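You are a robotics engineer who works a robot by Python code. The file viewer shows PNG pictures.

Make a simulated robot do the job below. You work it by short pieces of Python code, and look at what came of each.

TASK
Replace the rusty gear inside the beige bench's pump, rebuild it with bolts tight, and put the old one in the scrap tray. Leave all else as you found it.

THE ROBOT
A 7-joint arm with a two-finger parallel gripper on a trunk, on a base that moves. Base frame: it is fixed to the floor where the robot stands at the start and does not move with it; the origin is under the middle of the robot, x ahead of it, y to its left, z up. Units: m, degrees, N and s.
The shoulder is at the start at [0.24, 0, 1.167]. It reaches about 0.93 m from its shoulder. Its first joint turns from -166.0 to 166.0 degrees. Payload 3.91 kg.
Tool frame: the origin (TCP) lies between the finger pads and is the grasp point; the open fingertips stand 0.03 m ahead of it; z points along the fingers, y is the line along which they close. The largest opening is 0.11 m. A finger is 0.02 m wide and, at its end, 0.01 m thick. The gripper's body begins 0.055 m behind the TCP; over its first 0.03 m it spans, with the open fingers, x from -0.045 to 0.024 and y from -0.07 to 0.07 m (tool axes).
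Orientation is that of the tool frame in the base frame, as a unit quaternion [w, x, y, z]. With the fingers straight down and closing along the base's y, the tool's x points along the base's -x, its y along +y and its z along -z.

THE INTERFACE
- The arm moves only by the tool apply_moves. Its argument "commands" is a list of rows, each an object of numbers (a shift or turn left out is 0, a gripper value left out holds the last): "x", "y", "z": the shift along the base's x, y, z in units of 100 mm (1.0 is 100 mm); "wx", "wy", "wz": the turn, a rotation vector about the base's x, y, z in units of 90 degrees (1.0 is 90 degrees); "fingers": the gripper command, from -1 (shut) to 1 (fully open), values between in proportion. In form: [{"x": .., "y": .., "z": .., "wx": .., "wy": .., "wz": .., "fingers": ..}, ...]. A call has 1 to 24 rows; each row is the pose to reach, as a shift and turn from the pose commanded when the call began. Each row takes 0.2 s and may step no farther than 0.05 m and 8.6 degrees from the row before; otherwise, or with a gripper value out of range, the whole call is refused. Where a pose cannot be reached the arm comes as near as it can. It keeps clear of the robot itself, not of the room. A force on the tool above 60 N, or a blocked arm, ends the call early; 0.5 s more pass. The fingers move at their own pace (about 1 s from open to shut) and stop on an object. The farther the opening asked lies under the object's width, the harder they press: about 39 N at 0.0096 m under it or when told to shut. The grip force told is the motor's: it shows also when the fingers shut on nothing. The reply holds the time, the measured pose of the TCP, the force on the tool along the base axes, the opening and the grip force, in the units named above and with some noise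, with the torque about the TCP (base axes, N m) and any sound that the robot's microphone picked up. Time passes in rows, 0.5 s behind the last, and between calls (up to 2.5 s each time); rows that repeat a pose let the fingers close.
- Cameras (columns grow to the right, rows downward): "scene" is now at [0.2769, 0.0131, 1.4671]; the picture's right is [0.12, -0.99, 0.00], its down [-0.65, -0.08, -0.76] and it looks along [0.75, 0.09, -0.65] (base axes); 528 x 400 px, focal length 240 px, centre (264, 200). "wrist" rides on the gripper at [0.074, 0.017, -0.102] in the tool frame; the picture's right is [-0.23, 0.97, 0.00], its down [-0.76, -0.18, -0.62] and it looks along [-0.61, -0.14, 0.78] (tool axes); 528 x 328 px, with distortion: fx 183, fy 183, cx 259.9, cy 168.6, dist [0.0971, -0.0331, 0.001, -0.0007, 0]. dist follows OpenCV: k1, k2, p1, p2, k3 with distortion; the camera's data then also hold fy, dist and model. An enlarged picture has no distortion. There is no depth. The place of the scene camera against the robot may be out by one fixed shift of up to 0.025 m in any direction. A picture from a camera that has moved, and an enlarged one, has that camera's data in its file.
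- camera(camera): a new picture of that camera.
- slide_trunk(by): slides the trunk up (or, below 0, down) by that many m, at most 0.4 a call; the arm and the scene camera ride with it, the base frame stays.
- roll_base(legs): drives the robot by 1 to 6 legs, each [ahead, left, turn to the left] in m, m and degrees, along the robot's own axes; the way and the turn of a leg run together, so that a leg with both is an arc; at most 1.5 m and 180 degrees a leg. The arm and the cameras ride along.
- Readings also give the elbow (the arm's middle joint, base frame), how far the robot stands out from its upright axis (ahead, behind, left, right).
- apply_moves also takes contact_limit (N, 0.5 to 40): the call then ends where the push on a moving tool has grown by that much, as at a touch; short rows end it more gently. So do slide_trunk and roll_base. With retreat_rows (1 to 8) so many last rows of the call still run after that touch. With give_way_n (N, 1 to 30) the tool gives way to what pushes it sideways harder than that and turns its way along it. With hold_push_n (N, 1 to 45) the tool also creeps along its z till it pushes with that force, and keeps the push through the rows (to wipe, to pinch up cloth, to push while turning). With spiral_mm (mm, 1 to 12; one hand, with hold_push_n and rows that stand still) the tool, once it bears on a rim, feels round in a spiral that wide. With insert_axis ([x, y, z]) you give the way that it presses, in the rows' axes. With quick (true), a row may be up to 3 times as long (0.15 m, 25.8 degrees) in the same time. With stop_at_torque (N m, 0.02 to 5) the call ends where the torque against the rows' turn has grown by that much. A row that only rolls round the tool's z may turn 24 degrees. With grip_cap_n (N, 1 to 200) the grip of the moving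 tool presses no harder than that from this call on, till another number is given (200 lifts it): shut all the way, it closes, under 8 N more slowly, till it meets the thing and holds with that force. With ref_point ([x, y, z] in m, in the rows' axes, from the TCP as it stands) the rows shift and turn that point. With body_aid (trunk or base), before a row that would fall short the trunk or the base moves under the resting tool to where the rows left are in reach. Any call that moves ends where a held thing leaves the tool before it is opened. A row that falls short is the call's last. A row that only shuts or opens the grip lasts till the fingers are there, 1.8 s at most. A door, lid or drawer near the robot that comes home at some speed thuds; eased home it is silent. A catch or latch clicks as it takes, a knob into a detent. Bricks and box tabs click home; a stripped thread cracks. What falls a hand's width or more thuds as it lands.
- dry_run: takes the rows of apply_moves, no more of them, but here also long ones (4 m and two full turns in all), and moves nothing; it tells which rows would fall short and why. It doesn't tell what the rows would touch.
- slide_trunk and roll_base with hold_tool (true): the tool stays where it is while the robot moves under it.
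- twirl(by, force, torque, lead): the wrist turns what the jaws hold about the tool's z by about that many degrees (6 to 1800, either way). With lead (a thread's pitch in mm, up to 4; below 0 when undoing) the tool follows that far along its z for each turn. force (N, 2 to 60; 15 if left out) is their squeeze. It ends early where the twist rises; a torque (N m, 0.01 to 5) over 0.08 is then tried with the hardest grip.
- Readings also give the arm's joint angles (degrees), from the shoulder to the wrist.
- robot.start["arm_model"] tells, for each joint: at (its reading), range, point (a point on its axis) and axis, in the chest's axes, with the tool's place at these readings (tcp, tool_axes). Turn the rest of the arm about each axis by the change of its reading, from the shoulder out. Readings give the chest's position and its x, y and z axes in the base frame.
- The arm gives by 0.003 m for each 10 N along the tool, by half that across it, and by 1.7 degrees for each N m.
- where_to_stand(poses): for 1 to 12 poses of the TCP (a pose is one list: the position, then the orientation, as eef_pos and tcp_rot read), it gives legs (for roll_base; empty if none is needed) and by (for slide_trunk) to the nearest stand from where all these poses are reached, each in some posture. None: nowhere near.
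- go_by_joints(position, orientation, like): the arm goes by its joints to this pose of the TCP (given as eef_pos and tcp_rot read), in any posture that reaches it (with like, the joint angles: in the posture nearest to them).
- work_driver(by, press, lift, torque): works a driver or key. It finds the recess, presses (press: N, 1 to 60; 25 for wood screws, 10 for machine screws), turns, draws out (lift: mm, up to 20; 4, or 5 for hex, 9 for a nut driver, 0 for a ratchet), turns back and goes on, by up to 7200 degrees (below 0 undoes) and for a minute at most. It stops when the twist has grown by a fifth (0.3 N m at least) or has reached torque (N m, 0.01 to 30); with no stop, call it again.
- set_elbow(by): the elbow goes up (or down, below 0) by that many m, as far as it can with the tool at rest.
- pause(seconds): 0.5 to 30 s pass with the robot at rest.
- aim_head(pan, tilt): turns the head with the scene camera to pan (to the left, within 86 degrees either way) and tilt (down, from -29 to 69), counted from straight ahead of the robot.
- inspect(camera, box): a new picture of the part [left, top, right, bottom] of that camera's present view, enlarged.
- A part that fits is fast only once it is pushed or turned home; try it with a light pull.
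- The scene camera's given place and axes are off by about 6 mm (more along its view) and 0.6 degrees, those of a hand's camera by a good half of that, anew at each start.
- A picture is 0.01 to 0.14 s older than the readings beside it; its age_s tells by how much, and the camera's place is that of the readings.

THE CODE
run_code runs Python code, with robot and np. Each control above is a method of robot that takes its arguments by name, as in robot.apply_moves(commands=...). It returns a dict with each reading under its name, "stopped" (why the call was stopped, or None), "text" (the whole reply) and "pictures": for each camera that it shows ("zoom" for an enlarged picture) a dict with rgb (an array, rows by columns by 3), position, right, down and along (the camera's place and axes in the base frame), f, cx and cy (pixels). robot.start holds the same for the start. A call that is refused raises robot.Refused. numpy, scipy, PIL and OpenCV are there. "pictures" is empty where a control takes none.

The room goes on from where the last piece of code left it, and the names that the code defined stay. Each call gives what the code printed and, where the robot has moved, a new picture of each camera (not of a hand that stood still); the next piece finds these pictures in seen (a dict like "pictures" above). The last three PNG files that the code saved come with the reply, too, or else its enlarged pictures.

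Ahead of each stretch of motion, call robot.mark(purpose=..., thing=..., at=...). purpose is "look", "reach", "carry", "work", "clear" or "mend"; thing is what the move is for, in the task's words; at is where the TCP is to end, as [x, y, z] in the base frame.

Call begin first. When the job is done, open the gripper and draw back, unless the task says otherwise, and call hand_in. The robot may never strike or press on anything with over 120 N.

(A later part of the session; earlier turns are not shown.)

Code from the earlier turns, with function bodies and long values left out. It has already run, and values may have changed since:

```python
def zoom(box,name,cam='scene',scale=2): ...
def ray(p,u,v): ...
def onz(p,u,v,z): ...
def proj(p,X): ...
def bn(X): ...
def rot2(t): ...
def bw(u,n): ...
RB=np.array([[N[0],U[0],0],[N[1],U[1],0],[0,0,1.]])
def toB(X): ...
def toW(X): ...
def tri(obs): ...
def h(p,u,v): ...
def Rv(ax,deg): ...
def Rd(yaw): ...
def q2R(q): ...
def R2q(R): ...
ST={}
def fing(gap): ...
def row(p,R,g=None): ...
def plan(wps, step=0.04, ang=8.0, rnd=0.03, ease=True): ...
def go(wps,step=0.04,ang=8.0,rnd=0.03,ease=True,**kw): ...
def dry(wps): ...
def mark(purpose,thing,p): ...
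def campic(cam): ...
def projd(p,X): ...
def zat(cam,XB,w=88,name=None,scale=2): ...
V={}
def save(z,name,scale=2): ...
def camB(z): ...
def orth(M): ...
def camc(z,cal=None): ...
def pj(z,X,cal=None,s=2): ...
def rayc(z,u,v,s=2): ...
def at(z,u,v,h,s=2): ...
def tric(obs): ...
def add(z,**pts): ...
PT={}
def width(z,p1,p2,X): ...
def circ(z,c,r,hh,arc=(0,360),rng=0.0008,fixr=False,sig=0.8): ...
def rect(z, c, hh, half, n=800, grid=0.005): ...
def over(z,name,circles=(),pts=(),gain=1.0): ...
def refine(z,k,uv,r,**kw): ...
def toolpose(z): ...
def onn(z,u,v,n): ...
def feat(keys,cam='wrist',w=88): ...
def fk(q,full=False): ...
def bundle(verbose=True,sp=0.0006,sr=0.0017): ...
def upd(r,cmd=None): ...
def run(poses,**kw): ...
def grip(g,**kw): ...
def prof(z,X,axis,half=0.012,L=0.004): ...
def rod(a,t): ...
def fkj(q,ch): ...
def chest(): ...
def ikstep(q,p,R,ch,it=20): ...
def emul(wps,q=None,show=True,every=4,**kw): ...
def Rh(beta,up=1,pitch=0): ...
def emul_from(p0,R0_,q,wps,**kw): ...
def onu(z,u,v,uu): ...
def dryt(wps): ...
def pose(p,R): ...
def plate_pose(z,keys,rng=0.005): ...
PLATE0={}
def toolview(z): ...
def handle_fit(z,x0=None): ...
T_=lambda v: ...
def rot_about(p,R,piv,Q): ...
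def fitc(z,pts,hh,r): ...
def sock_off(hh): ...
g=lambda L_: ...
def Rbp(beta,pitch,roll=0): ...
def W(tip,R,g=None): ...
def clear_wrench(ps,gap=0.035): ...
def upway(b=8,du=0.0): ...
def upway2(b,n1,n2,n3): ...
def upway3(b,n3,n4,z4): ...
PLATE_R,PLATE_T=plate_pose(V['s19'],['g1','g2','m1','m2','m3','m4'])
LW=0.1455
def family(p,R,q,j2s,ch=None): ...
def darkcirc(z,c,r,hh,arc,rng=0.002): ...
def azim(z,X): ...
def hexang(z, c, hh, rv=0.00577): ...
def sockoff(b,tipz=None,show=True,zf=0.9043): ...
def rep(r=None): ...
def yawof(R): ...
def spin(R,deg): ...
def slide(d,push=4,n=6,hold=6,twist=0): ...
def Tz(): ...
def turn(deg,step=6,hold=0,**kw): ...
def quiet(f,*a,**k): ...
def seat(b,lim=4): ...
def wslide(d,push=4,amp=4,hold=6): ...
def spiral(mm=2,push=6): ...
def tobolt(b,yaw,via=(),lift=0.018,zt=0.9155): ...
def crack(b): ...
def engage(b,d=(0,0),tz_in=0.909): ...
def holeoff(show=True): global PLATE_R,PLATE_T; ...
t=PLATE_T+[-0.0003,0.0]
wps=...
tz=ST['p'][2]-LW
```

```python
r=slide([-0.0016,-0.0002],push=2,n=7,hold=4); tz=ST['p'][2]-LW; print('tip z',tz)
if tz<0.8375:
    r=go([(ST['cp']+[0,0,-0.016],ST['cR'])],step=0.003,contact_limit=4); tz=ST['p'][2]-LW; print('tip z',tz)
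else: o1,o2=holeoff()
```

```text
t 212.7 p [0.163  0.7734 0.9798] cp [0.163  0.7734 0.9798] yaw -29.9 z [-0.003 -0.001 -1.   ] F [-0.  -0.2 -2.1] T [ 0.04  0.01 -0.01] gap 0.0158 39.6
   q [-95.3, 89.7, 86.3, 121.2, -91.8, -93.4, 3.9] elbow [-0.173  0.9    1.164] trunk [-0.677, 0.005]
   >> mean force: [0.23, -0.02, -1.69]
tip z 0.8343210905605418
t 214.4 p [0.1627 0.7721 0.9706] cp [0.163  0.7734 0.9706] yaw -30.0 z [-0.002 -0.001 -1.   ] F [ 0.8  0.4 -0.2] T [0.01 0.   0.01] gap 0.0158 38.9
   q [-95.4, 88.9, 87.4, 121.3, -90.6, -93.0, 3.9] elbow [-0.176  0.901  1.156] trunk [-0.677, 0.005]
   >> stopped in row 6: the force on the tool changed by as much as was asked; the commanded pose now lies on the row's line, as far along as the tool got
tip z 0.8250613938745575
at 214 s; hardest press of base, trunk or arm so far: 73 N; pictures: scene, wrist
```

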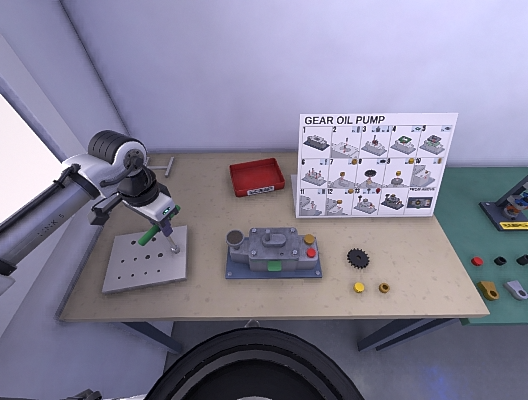

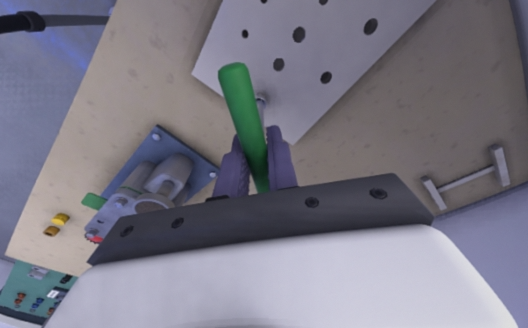

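```python
ST['K']=0.25
PARK=(ST['p'].copy(),ST['R'].copy())
mark('clear','T-handle socket wrench',ST['cp']+[0,0,0.05])
r=grip(0.03)
B=PT['FL']; t=np.array([B[0]+0.0003,B[1]+0.0006])
mark('reach','front left cover bolt',[*t,0.936])
r=go([(ST['cp']+[0,0,0.055],ST['cR']),([0.14,0.66,1.025],Rd(-60),0.02),([t[0]-0.003,t[1]+0.005,0.985],Rd(-101),0.02),([*t,0.948],)],rnd=0.025)
V['w30']=zat('wrist',B,110,'a.png'); V['s30']=zat('scene',[0.15,0.52,0.91],88,'b.png')
print({k:hexang(V['s30'],PT[k],0.9107)[0] for k in ('FR','BR')},hexang(V['w30'],B,0.9107))
```

```text
track err mm [-2.2 -1.9 -1.1] deg [-0.05 -0.01 -0.12]
t 215.1 p [0.1608 0.7715 0.9695] cp [0.1625 0.7729 0.9703] yaw -30.0 z [-0.003 -0.002 -1.   ] F [ 0.3 -0.1  0.8] T [ 0.01 -0.01  0.  ] gap 0.0298 0.0
   q [-95.5, 88.9, 87.3, 121.6, -90.6, -93.0, 3.8] elbow [-0.176  0.901  1.156] trunk [-0.677, 0.005]
   >> mean force: [0.29, -0.46, -0.03]
   track err mm [-1.1 -0.9 -0.5] deg [-0.02 -0.2  -0.19]
t 218.2 p [0.1209 0.5587 0.9475] cp [0.1217 0.5594 0.9479] yaw -101.2 z [ 0.004 -0.    -1.   ] F [-0.1 -0.4  0.4] T [ 0.01  0.03 -0.01] gap 0.0201 0.0
   q [-75.5, 86.9, 90.4, 142.4, -87.6, -92.2, 34.2] elbow [-0.051  0.873  1.141] trunk [-0.677, 0.005]
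{'FR': np.float64(19.0), 'BR': np.float64(21.0)} (np.float64(21.0), array([0.121 , 0.5588]), np.float64(4.87303812775732))
at 218 s; hardest press of base, trunk or arm so far: 73 N; pictures: scene, wrist, a.png, b.png
```

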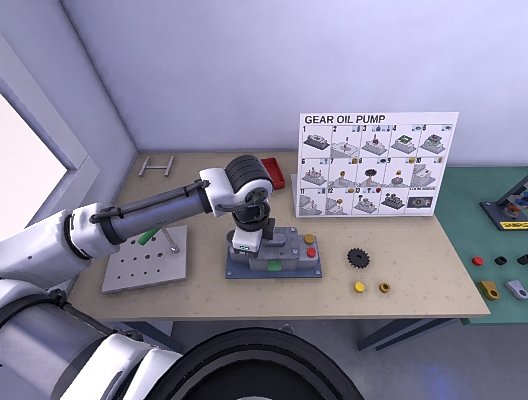

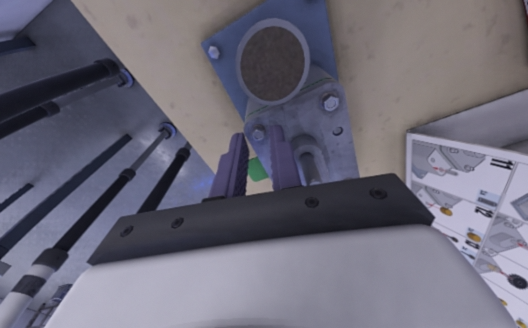

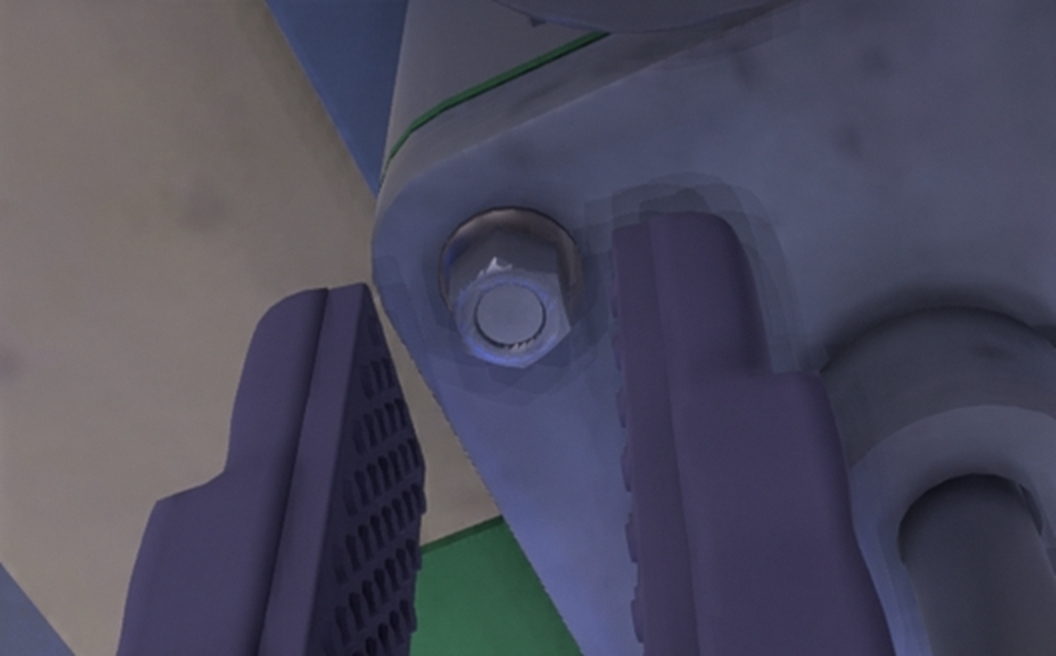

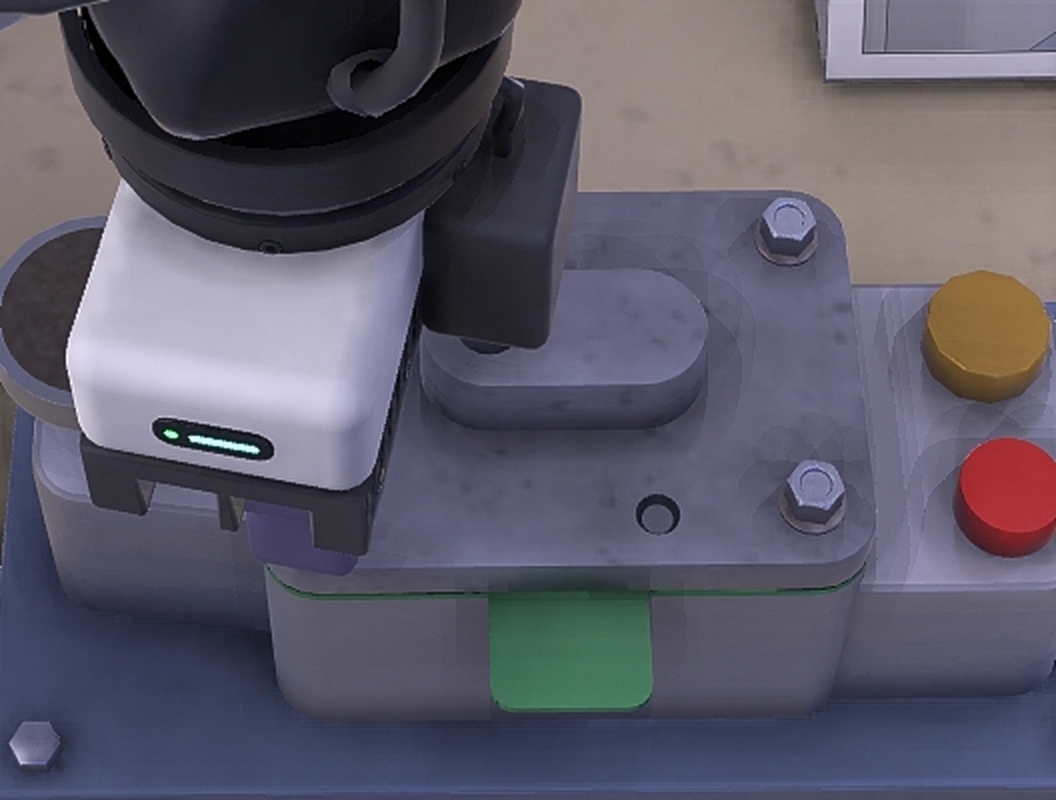

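```python
def rel(z,X):
    # world offset from the tool's axis (as seen in the same wrist picture) to a point
    p,R=toolpose(z); t=(X[2]-p[2])/R[2,2]; return (np.array(X)-(p+R[:,2]*t))[:2]
a,c_,q_=hexang(V['w30'],B,0.9107); d=rel(V['w30'],np.r_[c_,0.9107]); print(d*1e3)
r=go([(np.r_[ST['cp'][:2]+d,0.9358],ST['cR'])],step=0.004,contact_limit=5)
mark('work','front left cover bolt',ST['cp']+[0,0,0.008])
z0=ST['p'][2]
r=robot.twirl(by=-360,force=15,lead=-1.0); upd(r); rep()
V['w31']=zat('wrist',B,110,'a.png')
```

```text
[-0.2793  0.2921]
   track err mm [-0.6 -1.1 -1.1] deg [-0.07 -0.15 -0.1 ]
t 219.6 p [0.1208 0.5586 0.9347] cp [0.1213 0.5594 0.9355] yaw -101.1 z [ 0.004 -0.001 -1.   ] F [-0.8  0.3  0.6] T [ 0.02 -0.01  0.01] gap 0.0201 0.0
   q [-75.7, 86.0, 92.7, 142.3, -85.2, -91.4, 34.4] elbow [-0.054  0.877  1.134] trunk [-0.677, 0.005]
t 241.9 p [0.1213 0.5595 0.9366] cp [0.1213 0.5595 0.9366] yaw 79.1 z [ 0.     0.003 -1.   ] F [0.9 1.  0.5] T [-0.01  0.02  0.04] gap 0.0169 0.0
   q [-75.2, 67.4, 85.6, 142.2, -78.8, -110.5, -143.3] elbow [-0.058  0.85   1.023] trunk [-0.674, 0.008]
   >> mean force: [-0.12, -0.07, 0.14]
   >> fingers rolled: -360.0
   >> strokes: 3
at 242 s; hardest press of base, trunk or arm so far: 73 N; pictures: scene, wrist, a.png
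```

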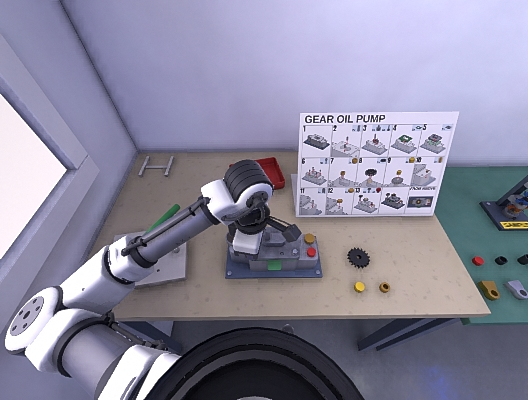

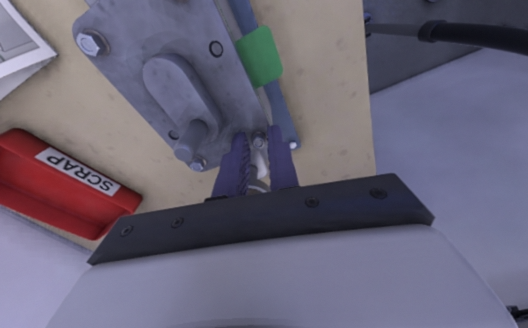

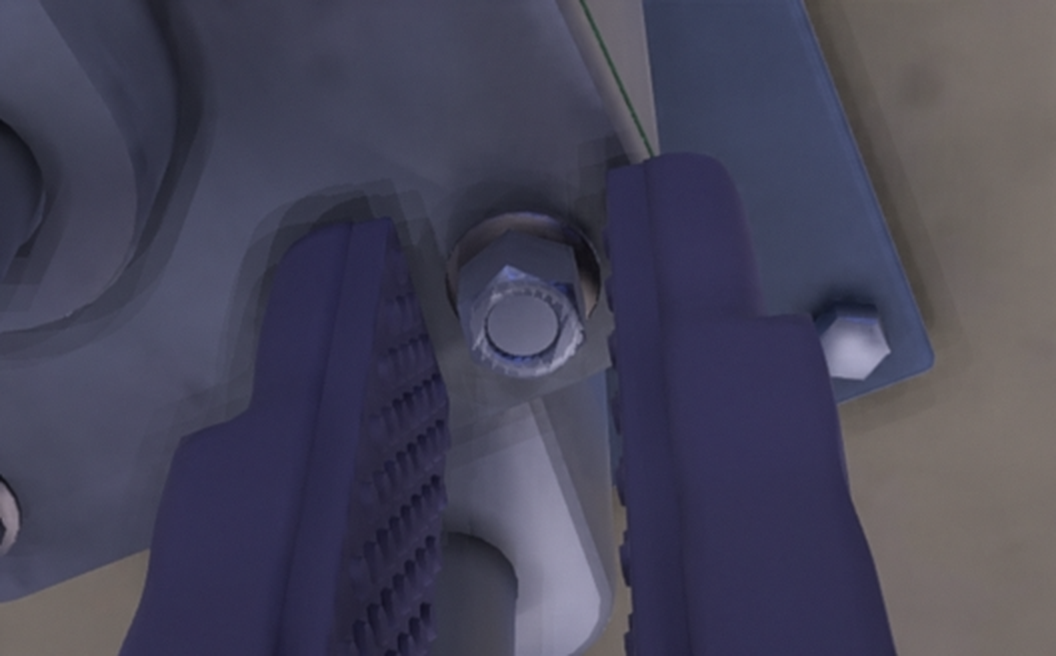

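```python
def boltz(b,w=110,ref=None,z=None):
    B=PT[b]
    if ref is None:
        pc=campic('wrist'); ref=[k for k in ('dowF','dowB') if 20<projd(pc,toW(PT[k]))[1]<150]
    zb=zat('wrist',B+[0,0,0.004],w) if z is None else z; ds=[]
    for k in ref:
        zr=zat('wrist',PT[k],88); c0,rr,e=circ(zr,PT[k],0.00436,PT[k][2],rng=0.0018); c0,rr,e=circ(zr,c0,0.00436,PT[k][2],rng=0.0005); print(k,((c0-PT[k])*1e3).round(2),round(rr*1e3,2),round(e*1e3,3))
        if e<0.00005: ds.append(c0-PT[k])
    return zb,(np.mean(ds,0) if ds else np.zeros(3))
def heightfrom(z,uv,xy):
    o,d=rayc(z,*uv); t=((np.array(xy)-o[:2])@d[:2])/(d[:2]@d[:2]); X=o+t*d; return X[2],np.linalg.norm(X[:2]-xy)*1e3
zb,sh=boltz('FL',z=V['w31'])
print(heightfrom(V['w31'],(523,325),B[:2]+sh[:2]))
print('before',heightfrom(V['w30'],(510,315),B[:2]))
print(toolpose(V['w31'])[0],toolpose(V['w30'])[0])
o,M=toolview(V['w31'])
# bolt length from the board's picture
zz=zoom([314,167,336,184],'a.png')
```

```text
dowF [-0.84  1.03  0.  ] 4.39 0.017
dowB [-1.35  0.83  0.  ] 4.39 0.018
(np.float64(0.9121057384642628), np.float64(0.4363457508502265))
before (np.float64(0.9113264536310323), np.float64(0.4518651959887138))
[0.121  0.5595 0.9367] [0.1212 0.5585 0.9472]
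at 242 s; hardest press of base, trunk or arm so far: 73 N; pictures: a.png
```

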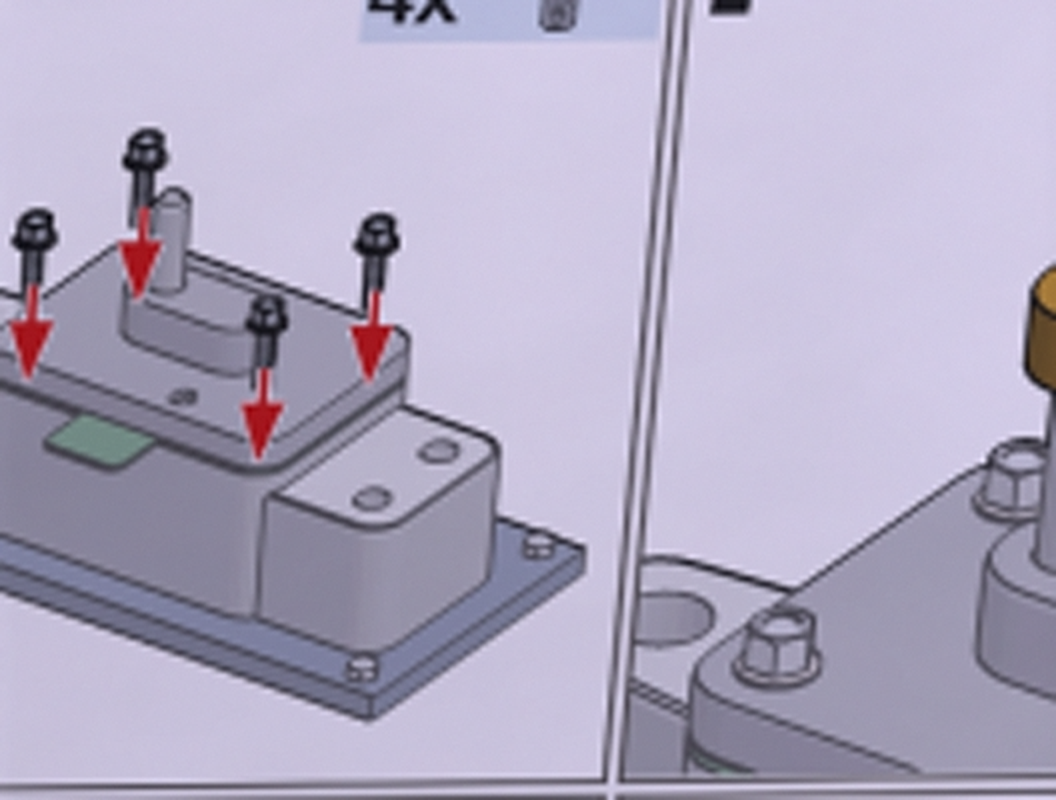

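```python
def rows_rel(steps):
    # steps: list of (dp (3,), roll_deg anticlockwise from above, gap) relative to the call's start; rolls about the tool's own z
    axw=RB@(-ST['cR'][:,2]); out=[]
    for dp,a,g in steps:
        d=RB@np.array(dp,float)*10; aa=(a+180)%360-180; w=axw*aa/90
        o=dict(x=float(d[0]),y=float(d[1]),z=float(d[2]),wx=float(w[0]),wy=float(w[1]),wz=float(w[2]))
        if g is not None: o['fingers']=fing(g)
        out.append(o)
    return out
def runrel(steps,say=True,**kw):
    p0,R0_=ST['cp'].copy(),ST['cR'].copy()
    r=robot.apply_moves(commands=rows_rel(steps),**kw)
    ok=not r['stopped'] and 'short' not in r['text'] and 'hold_push_n' not in kw
    quiet(upd,r,(p0+np.array(steps[-1][0]),spin(R0_,steps[-1][1])) if ok else None)
    if say: rep()
    return r
def rollsteps(deg,dp=(0,0,0),g=None,a0=0):
    n=int(np.ceil(abs(deg)/23.5)); return [(dp,a0+deg*(i+1)/n,g) for i in range(n)]
ST['K']=0.15
print(robot.dry_run(commands=rows_rel(rollsteps(-300)))['text'])
r=runrel(rollsteps(-300))
V['w32']=zat('wrist',B,110,'a.png')
```

```text
would fall short: row 8, 9, 10, 11, 12, 13 (row 8: joint 6, 7 at its end (1 is at the shoulder); short by 0.002 m and 145.0 degrees; another posture of the arm reaches the last pose; with body_aid the robot looks for a place from which the rows are in reach)
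t 244.9 p [0.1221 0.5594 0.9365] cp [0.1214 0.5595 0.9366] yaw 139.2 z [ 0.004  0.004 -1.   ] F [0.6 0.1 0.5] T [-0.03 -0.04  0.01] gap 0.0169 0.1
   q [-75.5, 88.5, 94.0, 142.2, -85.7, -88.8, 153.8] elbow [-0.051  0.878  1.152] trunk [-0.674, 0.008]
at 245 s; hardest press of base, trunk or arm so far: 73 N; pictures: scene, wrist, a.png
```

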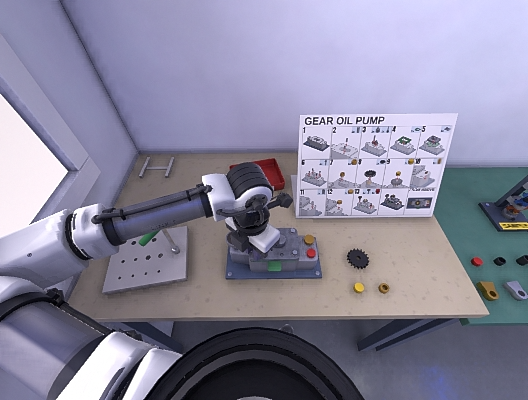

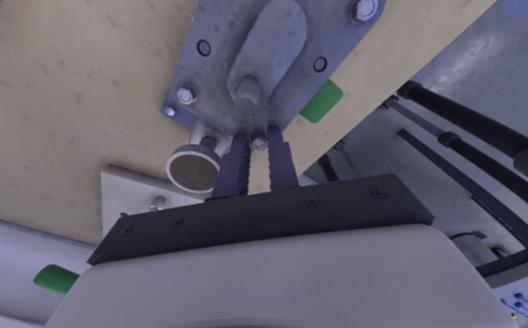

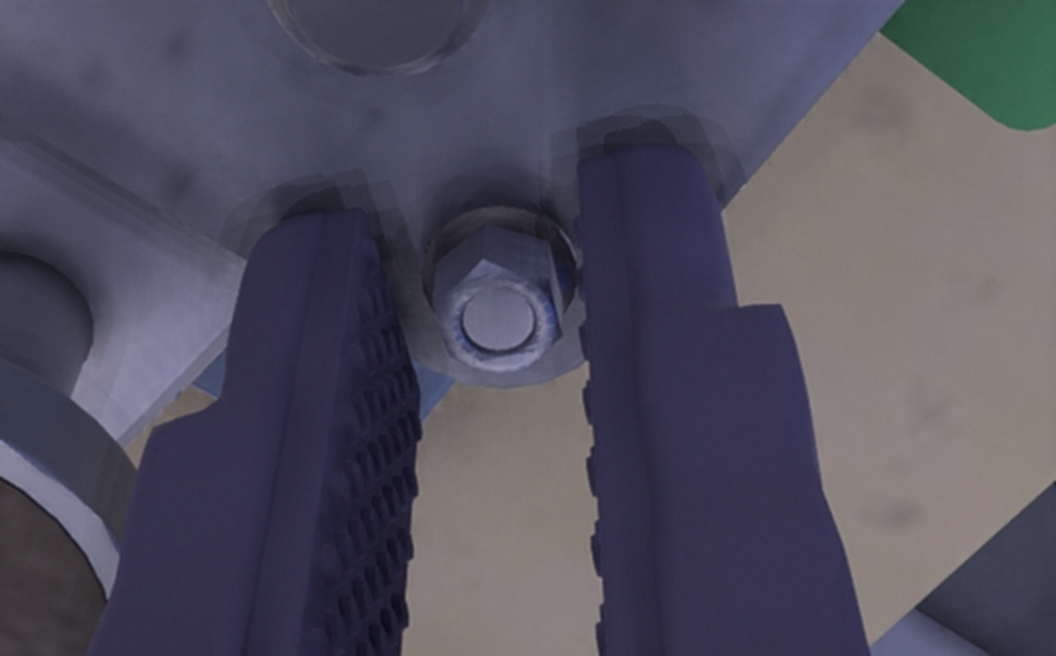

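```python
GC,GO=0.0055,0.017
def stroke(deg,lead=0.001,say=True,extra=0.0):
    dz=lead*deg/360
    st=[((0,0,0),0,GC)]+[((0,0,dz*0.5),0,None)]+rollsteps(deg,(0,0,dz*0.5))+[((0,0,dz+extra),deg,None)]*2
    return runrel(st,say)
def backswing(deg,say=True,dz=0.0):
    return runrel([((0,0,0),0,GO)]+([((0,0,dz),0,None)] if dz else [])+rollsteps(-deg,(0,0,dz)),say)
TURNS={'FL':1.0}
r=stroke(300); TURNS['FL']+=300/360
V['w33']=zat('wrist',B,110,'a.png')
```

```text
t 248.9 p [0.1212 0.5592 0.9374] cp [0.1213 0.5594 0.9374] yaw 79.2 z [ 0.002 -0.001 -1.   ] F [ 0.6 -4.   0.5] T [-0.06 -0.04 -0.01] gap 0.0091 12.7
   q [-76.0, 78.4, 90.1, 142.2, -82.8, -99.0, -145.0] elbow [-0.055  0.87   1.09 ] trunk [-0.679, 0.004]
at 249 s; hardest press of base, trunk or arm so far: 73 N; pictures: scene, wrist, a.png
```

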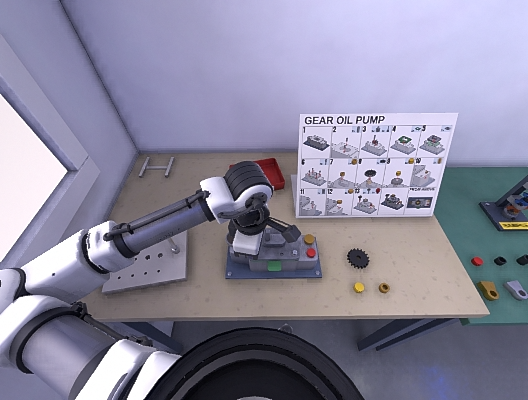

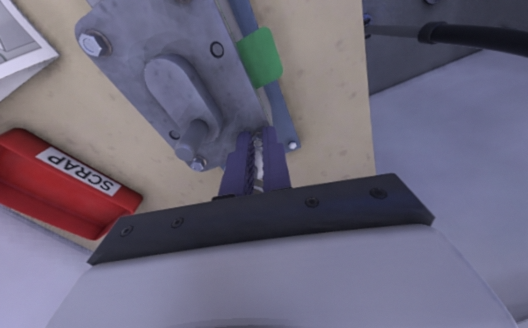

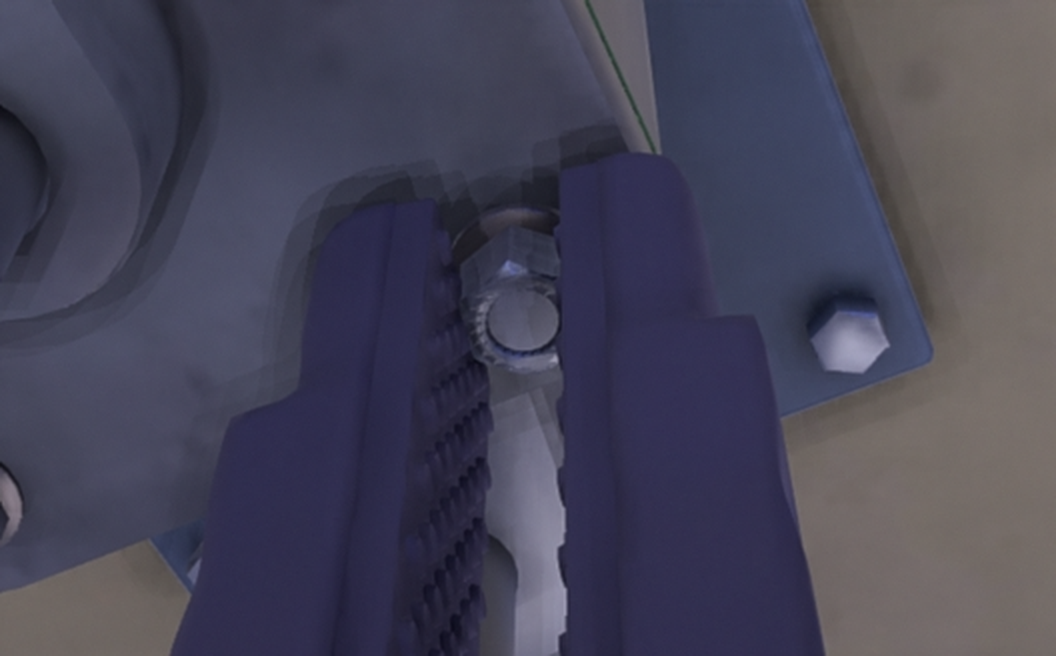

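```python
def line(tag):
    r=ST['r']; ex=[l for l in r['text'].split('\n') if l.startswith(('heard','mean force','stopped','the '))]
    print(tag,'t',r['clock'],'z',ST['p'][2].round(4),'cz',ST['cp'][2].round(4),'F',(np.array(r['force'])@RB).round(1),'Tz',Tz(),'gap',r['finger_gap'],'j2',r['joint angles'][1],'j7',r['joint angles'][6],ex)
def bad():
    r=ST['r']; return bool(r['stopped']) or 'short' in r['text'] or 'leant' in r['text'] or r['joint angles'][1]>106 or np.abs(r['force']).max()>20
ex=0.0
for i in range(6):
    r=backswing(300,False,dz=-ex)
    if bad(): rep(); break
    ex=0.0015
    r=stroke(300,say=False,extra=ex); TURNS['FL']+=300/360; line('%.2f'%TURNS['FL'])
    if bad() or r['force'][2]>-1.3: break
V['w34']=zat('wrist',B+[0,0,0.005],110,'a.png')
```

```text
2.67 t 256.8 z 0.9374 cz 0.9394 F [ 0.2  0.1 -3.2] Tz 0.0 gap 0.0092 j2 77.8 j7 -145.1 []
3.50 t 264.7 z 0.94 cz 0.9402 F [-0.9  0.1 -3.1] Tz 0.02 gap 0.0088 j2 78.0 j7 -144.8 []
4.33 t 272.6 z 0.9408 cz 0.941 F [-0.2 -0.1  0.3] Tz -0.01 gap 0.0092 j2 78.8 j7 -145.2 []
at 273 s; hardest press of base, trunk or arm so far: 73 N; pictures: scene, wrist, a.png
```

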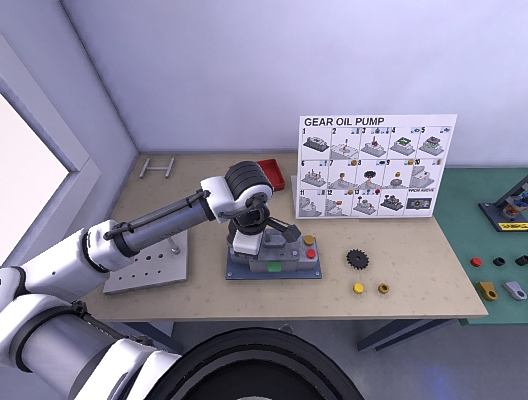

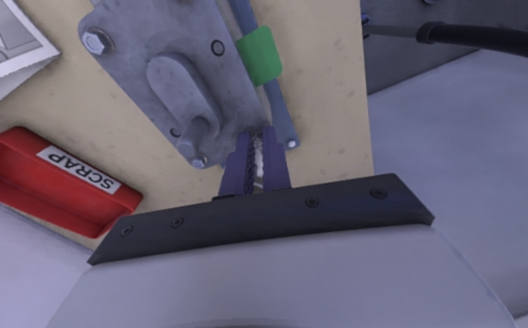

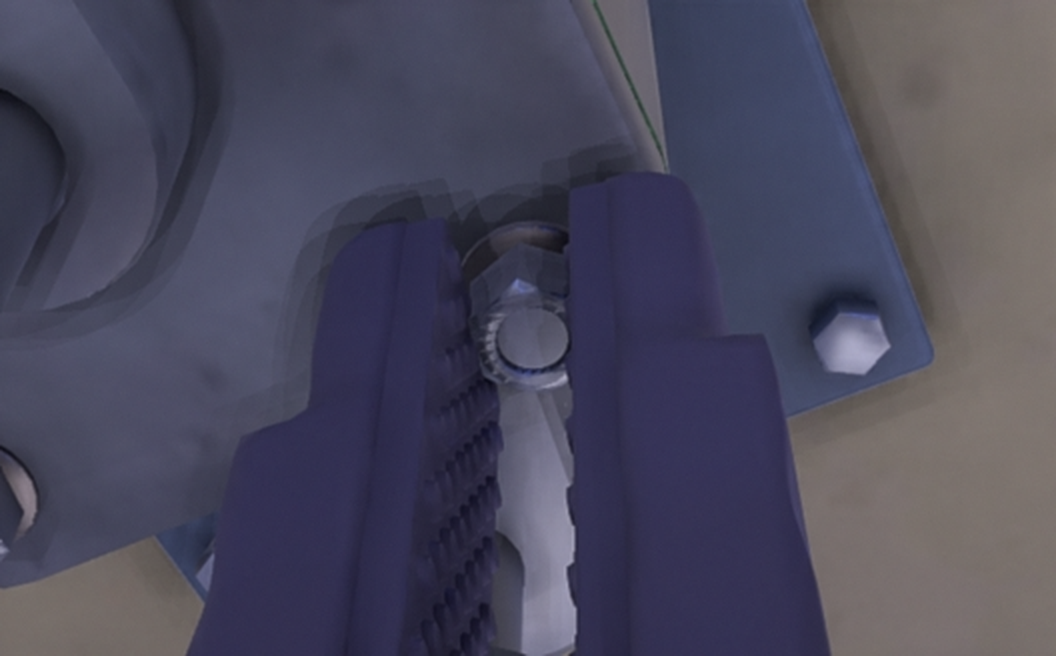

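```python
r=go([(ST['cp']+[0,0,0.005],ST['cR'])],step=0.002,contact_limit=4)
V['w35']=zat('wrist',B+[0,0,0.008],110,'a.png')
```

```text
track err mm [0.4 0.1 0.1] deg [0.05 0.12 0.03]
t 273.7 p [0.1216 0.5598 0.9461] cp [0.1213 0.5597 0.946 ] yaw 79.2 z [-0.002  0.004 -1.   ] F [ 0.4 -0.1 -0.1] T [0.03 0.01 0.01] gap 0.0092 13.4
   q [-75.6, 79.0, 89.4, 142.1, -83.7, -99.2, -145.2] elbow [-0.054  0.87   1.102] trunk [-0.682, 0.0]
at 274 s; hardest press of base, trunk or arm so far: 73 N; pictures: scene, wrist, a.png
```

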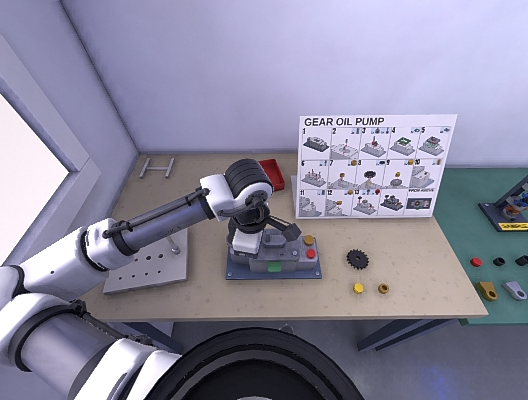

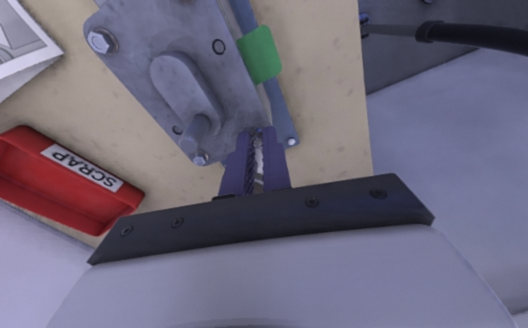

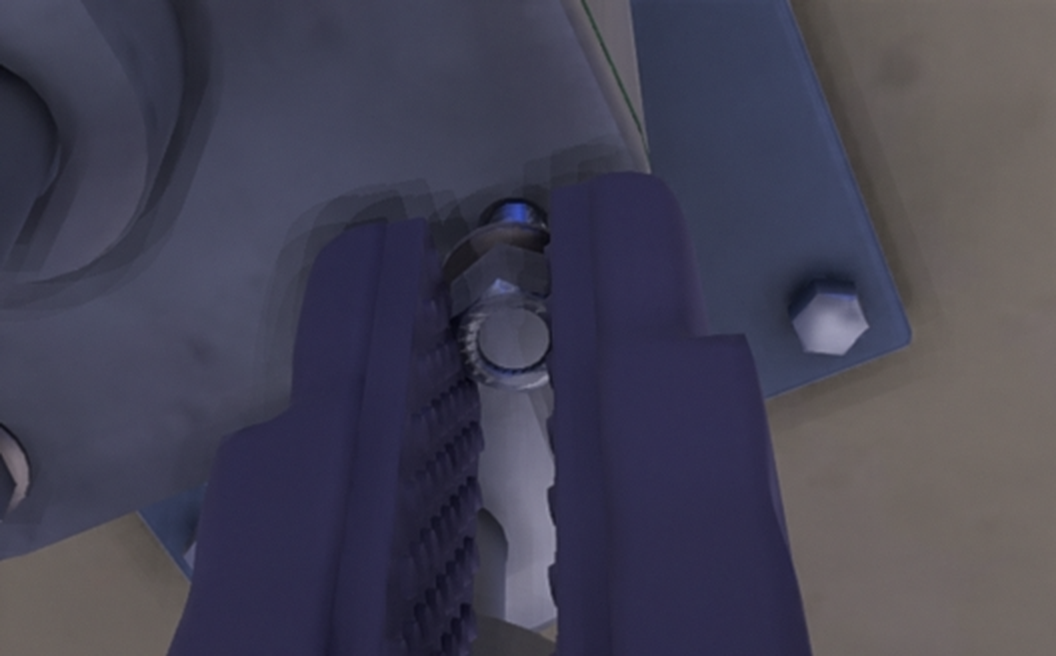

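```python
def nextbolt(b,yaw0,yaw1,zt=0.948,zs=0.995,gap=GO):
    B=PT[b]; t=np.array([B[0]+0.0001,B[1]+0.0003]); p0=ST['cp'].copy(); a=np.r_[p0[:2],zs]; e=np.r_[t,zs]
    ys=np.linspace(yaw0,yaw1,7)
    wps=[(p0+[0,0,0.015],ST['cR'],gap),(a,Rd(ys[1]))]+[(a+(e-a)*s,Rd(y)) for s,y in zip((0.25,0.5,0.75,1.0),ys[2:6])]+[(np.r_[t,zt+0.015],Rd(ys[6])),(np.r_[t,zt],None)]
    return go(wps,step=0.02,ang=22,rnd=0.006,quick=True)
def centre(b,dz=0.0,w=110,name='a.png'):
    B=PT[b]; z=zat('wrist',B+[0,0,dz],w,name); a,c_,q_=hexang(z,B,0.9107+dz); d=rel(z,np.r_[c_,0.9107+dz])
    mis=((a+30-(yawof(ST['R'])+90))+30)%60-30
    print(b,'offset mm',(d*1e3).round(2),'hex',a,'turn needed',round(mis,1),'q',round(q_,1)); return d,mis
ST['K']=0.25
mark('clear','front left cover bolt',ST['cp']+[0,0,0.02])
r=run([(ST['cp']-[0,0,0.005],ST['cR'],None),(ST['cp']-[0,0,0.005],ST['cR'],GO)])
V['w36']=zat('wrist',B+[0,0,0.004],110,'b.png')
mark('reach','back left cover bolt',[*PT['BL'][:2],0.936])
r=nextbolt('BL',79,-220)
d,mis=centre('BL')
```

```text
track err mm [0.5 0.2 0.9] deg [-0.01  0.11  0.01]
t 274.3 p [0.1217 0.56   0.9419] cp [0.1214 0.5598 0.9412] yaw 79.1 z [-0.003  0.003 -1.   ] F [-0.2  0.7 -0.3] T [ 0.04 -0.05  0.01] gap 0.0172 0.1
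   q [-75.8, 78.8, 90.1, 142.0, -83.0, -98.9, -145.0] elbow [-0.053  0.871  1.094] trunk [-0.682, 0.0]
   track err mm [ 0.9 -1.4  1.4] deg [0.37 0.16 0.01]
t 278.1 p [0.1843 0.5587 0.9494] cp [0.1836 0.5597 0.9483] yaw 140.0 z [-0.003  0.006 -1.   ] F [ 0.5  0.2 -0.6] T [-0.01  0.01  0.03] gap 0.0172 0.0
   q [-69.0, 81.9, 89.2, 131.0, -84.3, -96.3, 158.2] elbow [-0.015  0.856  1.117] trunk [-0.682, 0.0]
BL offset mm [-1.53  2.25] hex 20.0 turn needed -0.0 q 3.6
at 278 s; hardest press of base, trunk or arm so far: 73 N; pictures: scene, wrist, b.png, a.png
```

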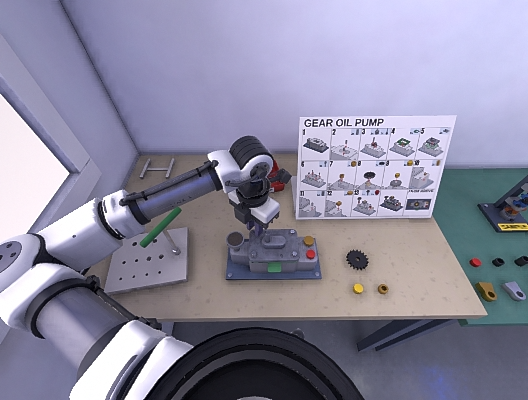

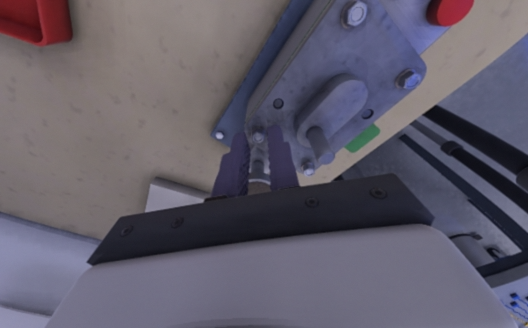

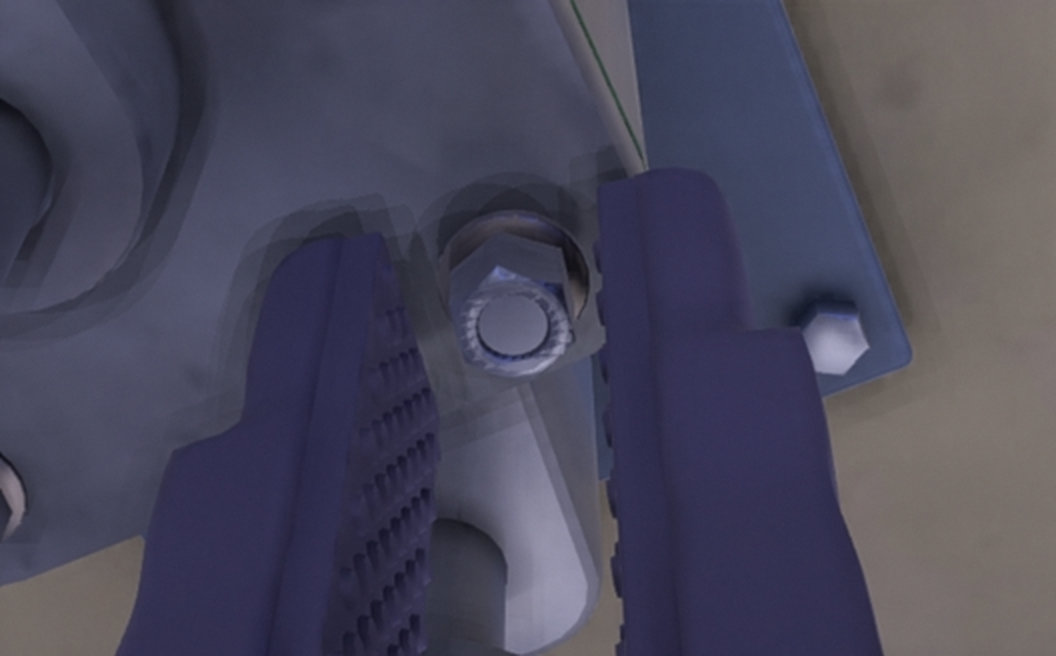

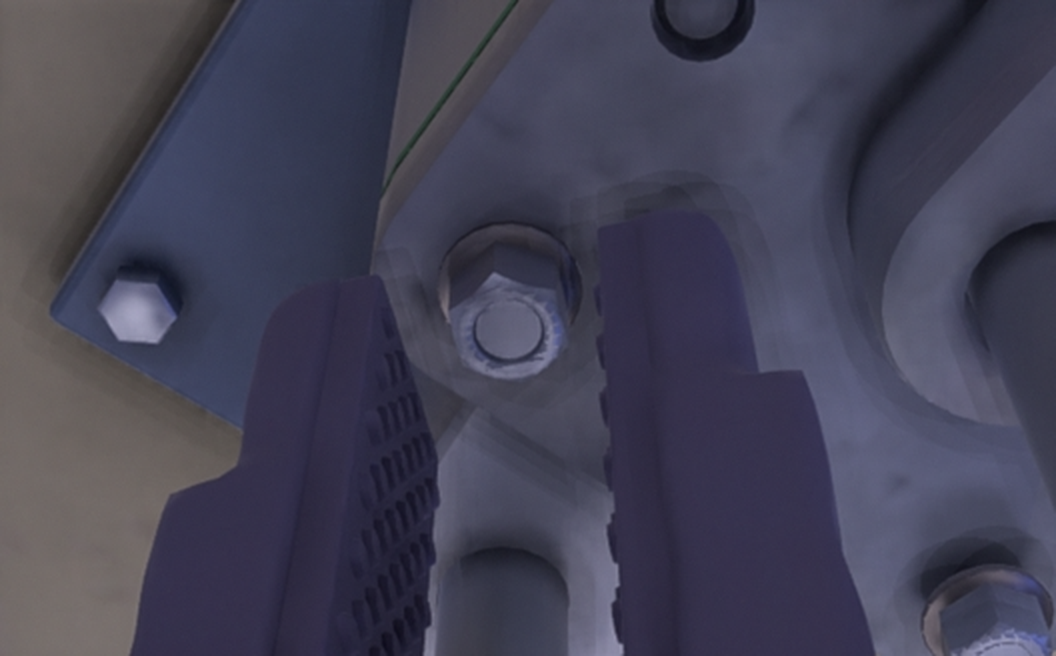

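```python
def undo(b,d,mis=0.0):
    ST['K']=0.25
    r=go([(np.r_[ST['cp'][:2]+d,0.9358],spin(ST['cR'],mis))],step=0.004,contact_limit=5)
    if r['stopped']: return False
    mark('work',b,ST['cp']+[0,0,0.006]); ST['K']=0.15; ex=0.0
    for i in range(7):
        if i:
            r=backswing(300,False,dz=-ex)
            if bad(): rep(); return False
        ex=0.0025 if i>=4 else 0.0
        r=stroke(300,say=False,extra=ex); line('%.2f'%((i+1)*300/360))
        if bad(): rep(); return False
        if i>=4 and r['force'][2]>-2.0: return True
    return False
ok=undo('back left cover bolt',np.array([-0.001,0.0015])); print(ok)
z=zat('wrist',PT['BL']+[0,0,0.006],110,'a.png')
```

```text
track err mm [-1.1 -0.7 -1.3] deg [0.36 0.08 0.18]
t 279.5 p [0.1815 0.5605 0.9345] cp [0.1823 0.561  0.9355] yaw 140.2 z [-0.002  0.008 -1.   ] F [ 0.2 -0.5  0.9] T [ 0.01  0.02 -0.04] gap 0.0172 0.1
   q [-69.8, 80.9, 91.1, 131.2, -82.3, -95.5, 158.5] elbow [-0.02   0.86   1.112] trunk [-0.682, 0.0]
0.83 t 283.5 z 0.9362 cz 0.9363 F [1.6 2.3 0.8] Tz 0.01 gap 0.0089 j2 79.6 j7 -141.4 []
1.67 t 291.3 z 0.9369 cz 0.9371 F [ 2.2 -0.5  0.3] Tz 0.02 gap 0.0092 j2 79.5 j7 -141.2 []
2.50 t 299.0 z 0.9391 cz 0.9382 F [2.  0.2 3.2] Tz -0.01 gap 0.0091 j2 80.9 j7 -141.4 []
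3.33 t 306.7 z 0.9392 cz 0.939 F [ 2.4 -0.5 -0.2] Tz 0.01 gap 0.009 j2 80.7 j7 -141.6 []
4.17 t 314.2 z 0.9429 cz 0.9424 F [ 1.4 -0.7 -0.5] Tz -0.01 gap 0.0095 j2 82.0 j7 -141.5 []
True
at 314 s; hardest press of base, trunk or arm so far: 73 N; pictures: scene, wrist, a.png
```

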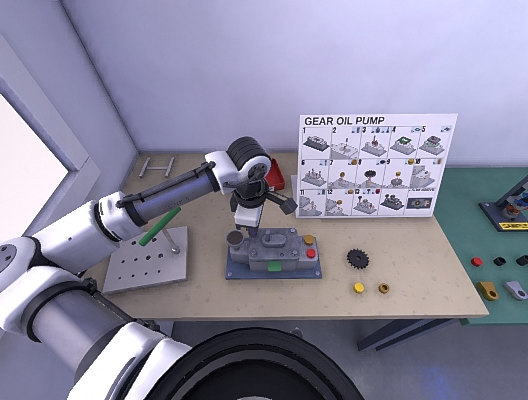

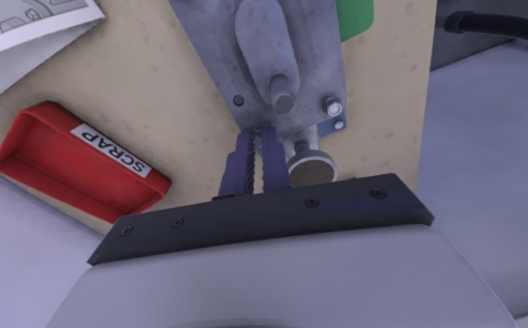

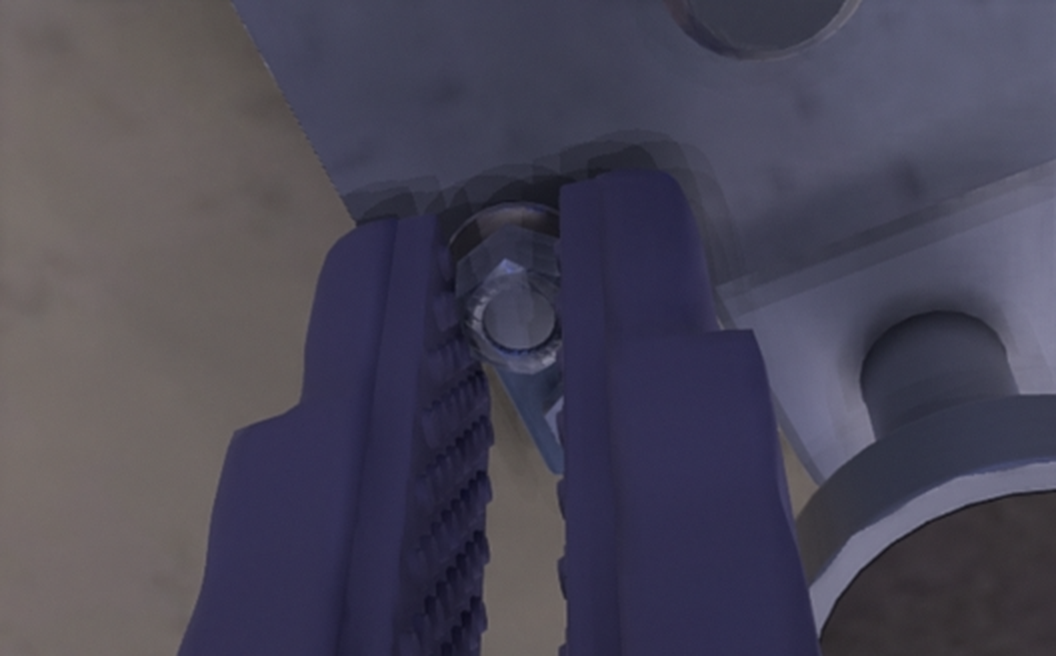

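```python
def release_next(prev,b,name,y1=-220):
    ST['K']=0.25
    mark('clear',prev,ST['cp']+[0,0,0.02])
    r=quiet(run,[(ST['cp']-[0,0,0.002],ST['cR'],None),(ST['cp']-[0,0,0.002],ST['cR'],GO)])
    mark('reach',name,[*PT[b][:2],0.936])
    r=nextbolt(b,yawof(ST['cR']),y1)
    d,mis=centre(b); d2=PT[b][:2]+[0.0001,0.0003]-ST['p'][:2]; print('by model',(d2*1e3).round(2))
    return (d+d2)/2,mis
d,mis=release_next('back left cover bolt','BR','back right cover bolt')
if np.linalg.norm(d)<0.003 and abs(mis)<8:
    ok=undo('back right cover bolt',d*0.8,mis); print(ok)
z=zat('wrist',PT['BR']+[0,0,0.006],110,'b.png')
```

```text
track err mm [-1.1 -0.6 -0.5] deg [ 0.23  0.24 -0.21]
t 318.9 p [0.184  0.4615 0.9475] cp [0.1849 0.462  0.9479] yaw 139.8 z [-0.004  0.004 -1.   ] F [ 0.6 -0.3  0.3] T [-0.    0.01 -0.05] gap 0.0172 0.1
   q [-53.2, 83.4, 89.9, 129.6, -85.1, -94.4, 143.9] elbow [0.064 0.805 1.128] trunk [-0.682, 0.0]
BR offset mm [0.39 1.17] hex 20.0 turn needed 0.2 q 4.5
by model [1.14 0.55]
   track err mm [-0.7  0.5 -0.7] deg [ 0.05  0.17 -0.16]
t 320.2 p [0.1848 0.4631 0.9351] cp [0.1853 0.4628 0.9356] yaw 140.0 z [-0.004  0.002 -1.   ] F [-0.5 -0.2  0. ] T [-0.04  0.   -0.03] gap 0.0172 0.1
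   q [-53.5, 82.5, 91.6, 129.2, -83.4, -93.7, 144.2] elbow [0.067 0.804 1.122] trunk [-0.682, 0.0]
0.83 t 324.2 z 0.9367 cz 0.9365 F [-2.8 -2.8 -0.6] Tz -0.01 gap 0.0091 j2 77.8 j7 -155.1 []
1.67 t 332.2 z 0.9377 cz 0.9373 F [ 0.  -2.7  0.5] Tz 0.02 gap 0.0089 j2 78.5 j7 -155.7 []
2.50 t 339.7 z 0.9397 cz 0.9384 F [-3.5  1.  -0.8] Tz -0.01 gap 0.0092 j2 78.9 j7 -155.8 []
3.33 t 347.6 z 0.9389 cz 0.9392 F [-1.6 -2.6  0.4] Tz -0.01 gap 0.0089 j2 78.3 j7 -155.4 []
4.17 t 355.1 z 0.9418 cz 0.9424 F [-0.4 -2.2 -0.1] Tz 0.01 gap 0.0088 j2 78.9 j7 -155.4 []
True
at 355 s; hardest press of base, trunk or arm so far: 73 N; pictures: scene, wrist, a.png, b.png
```

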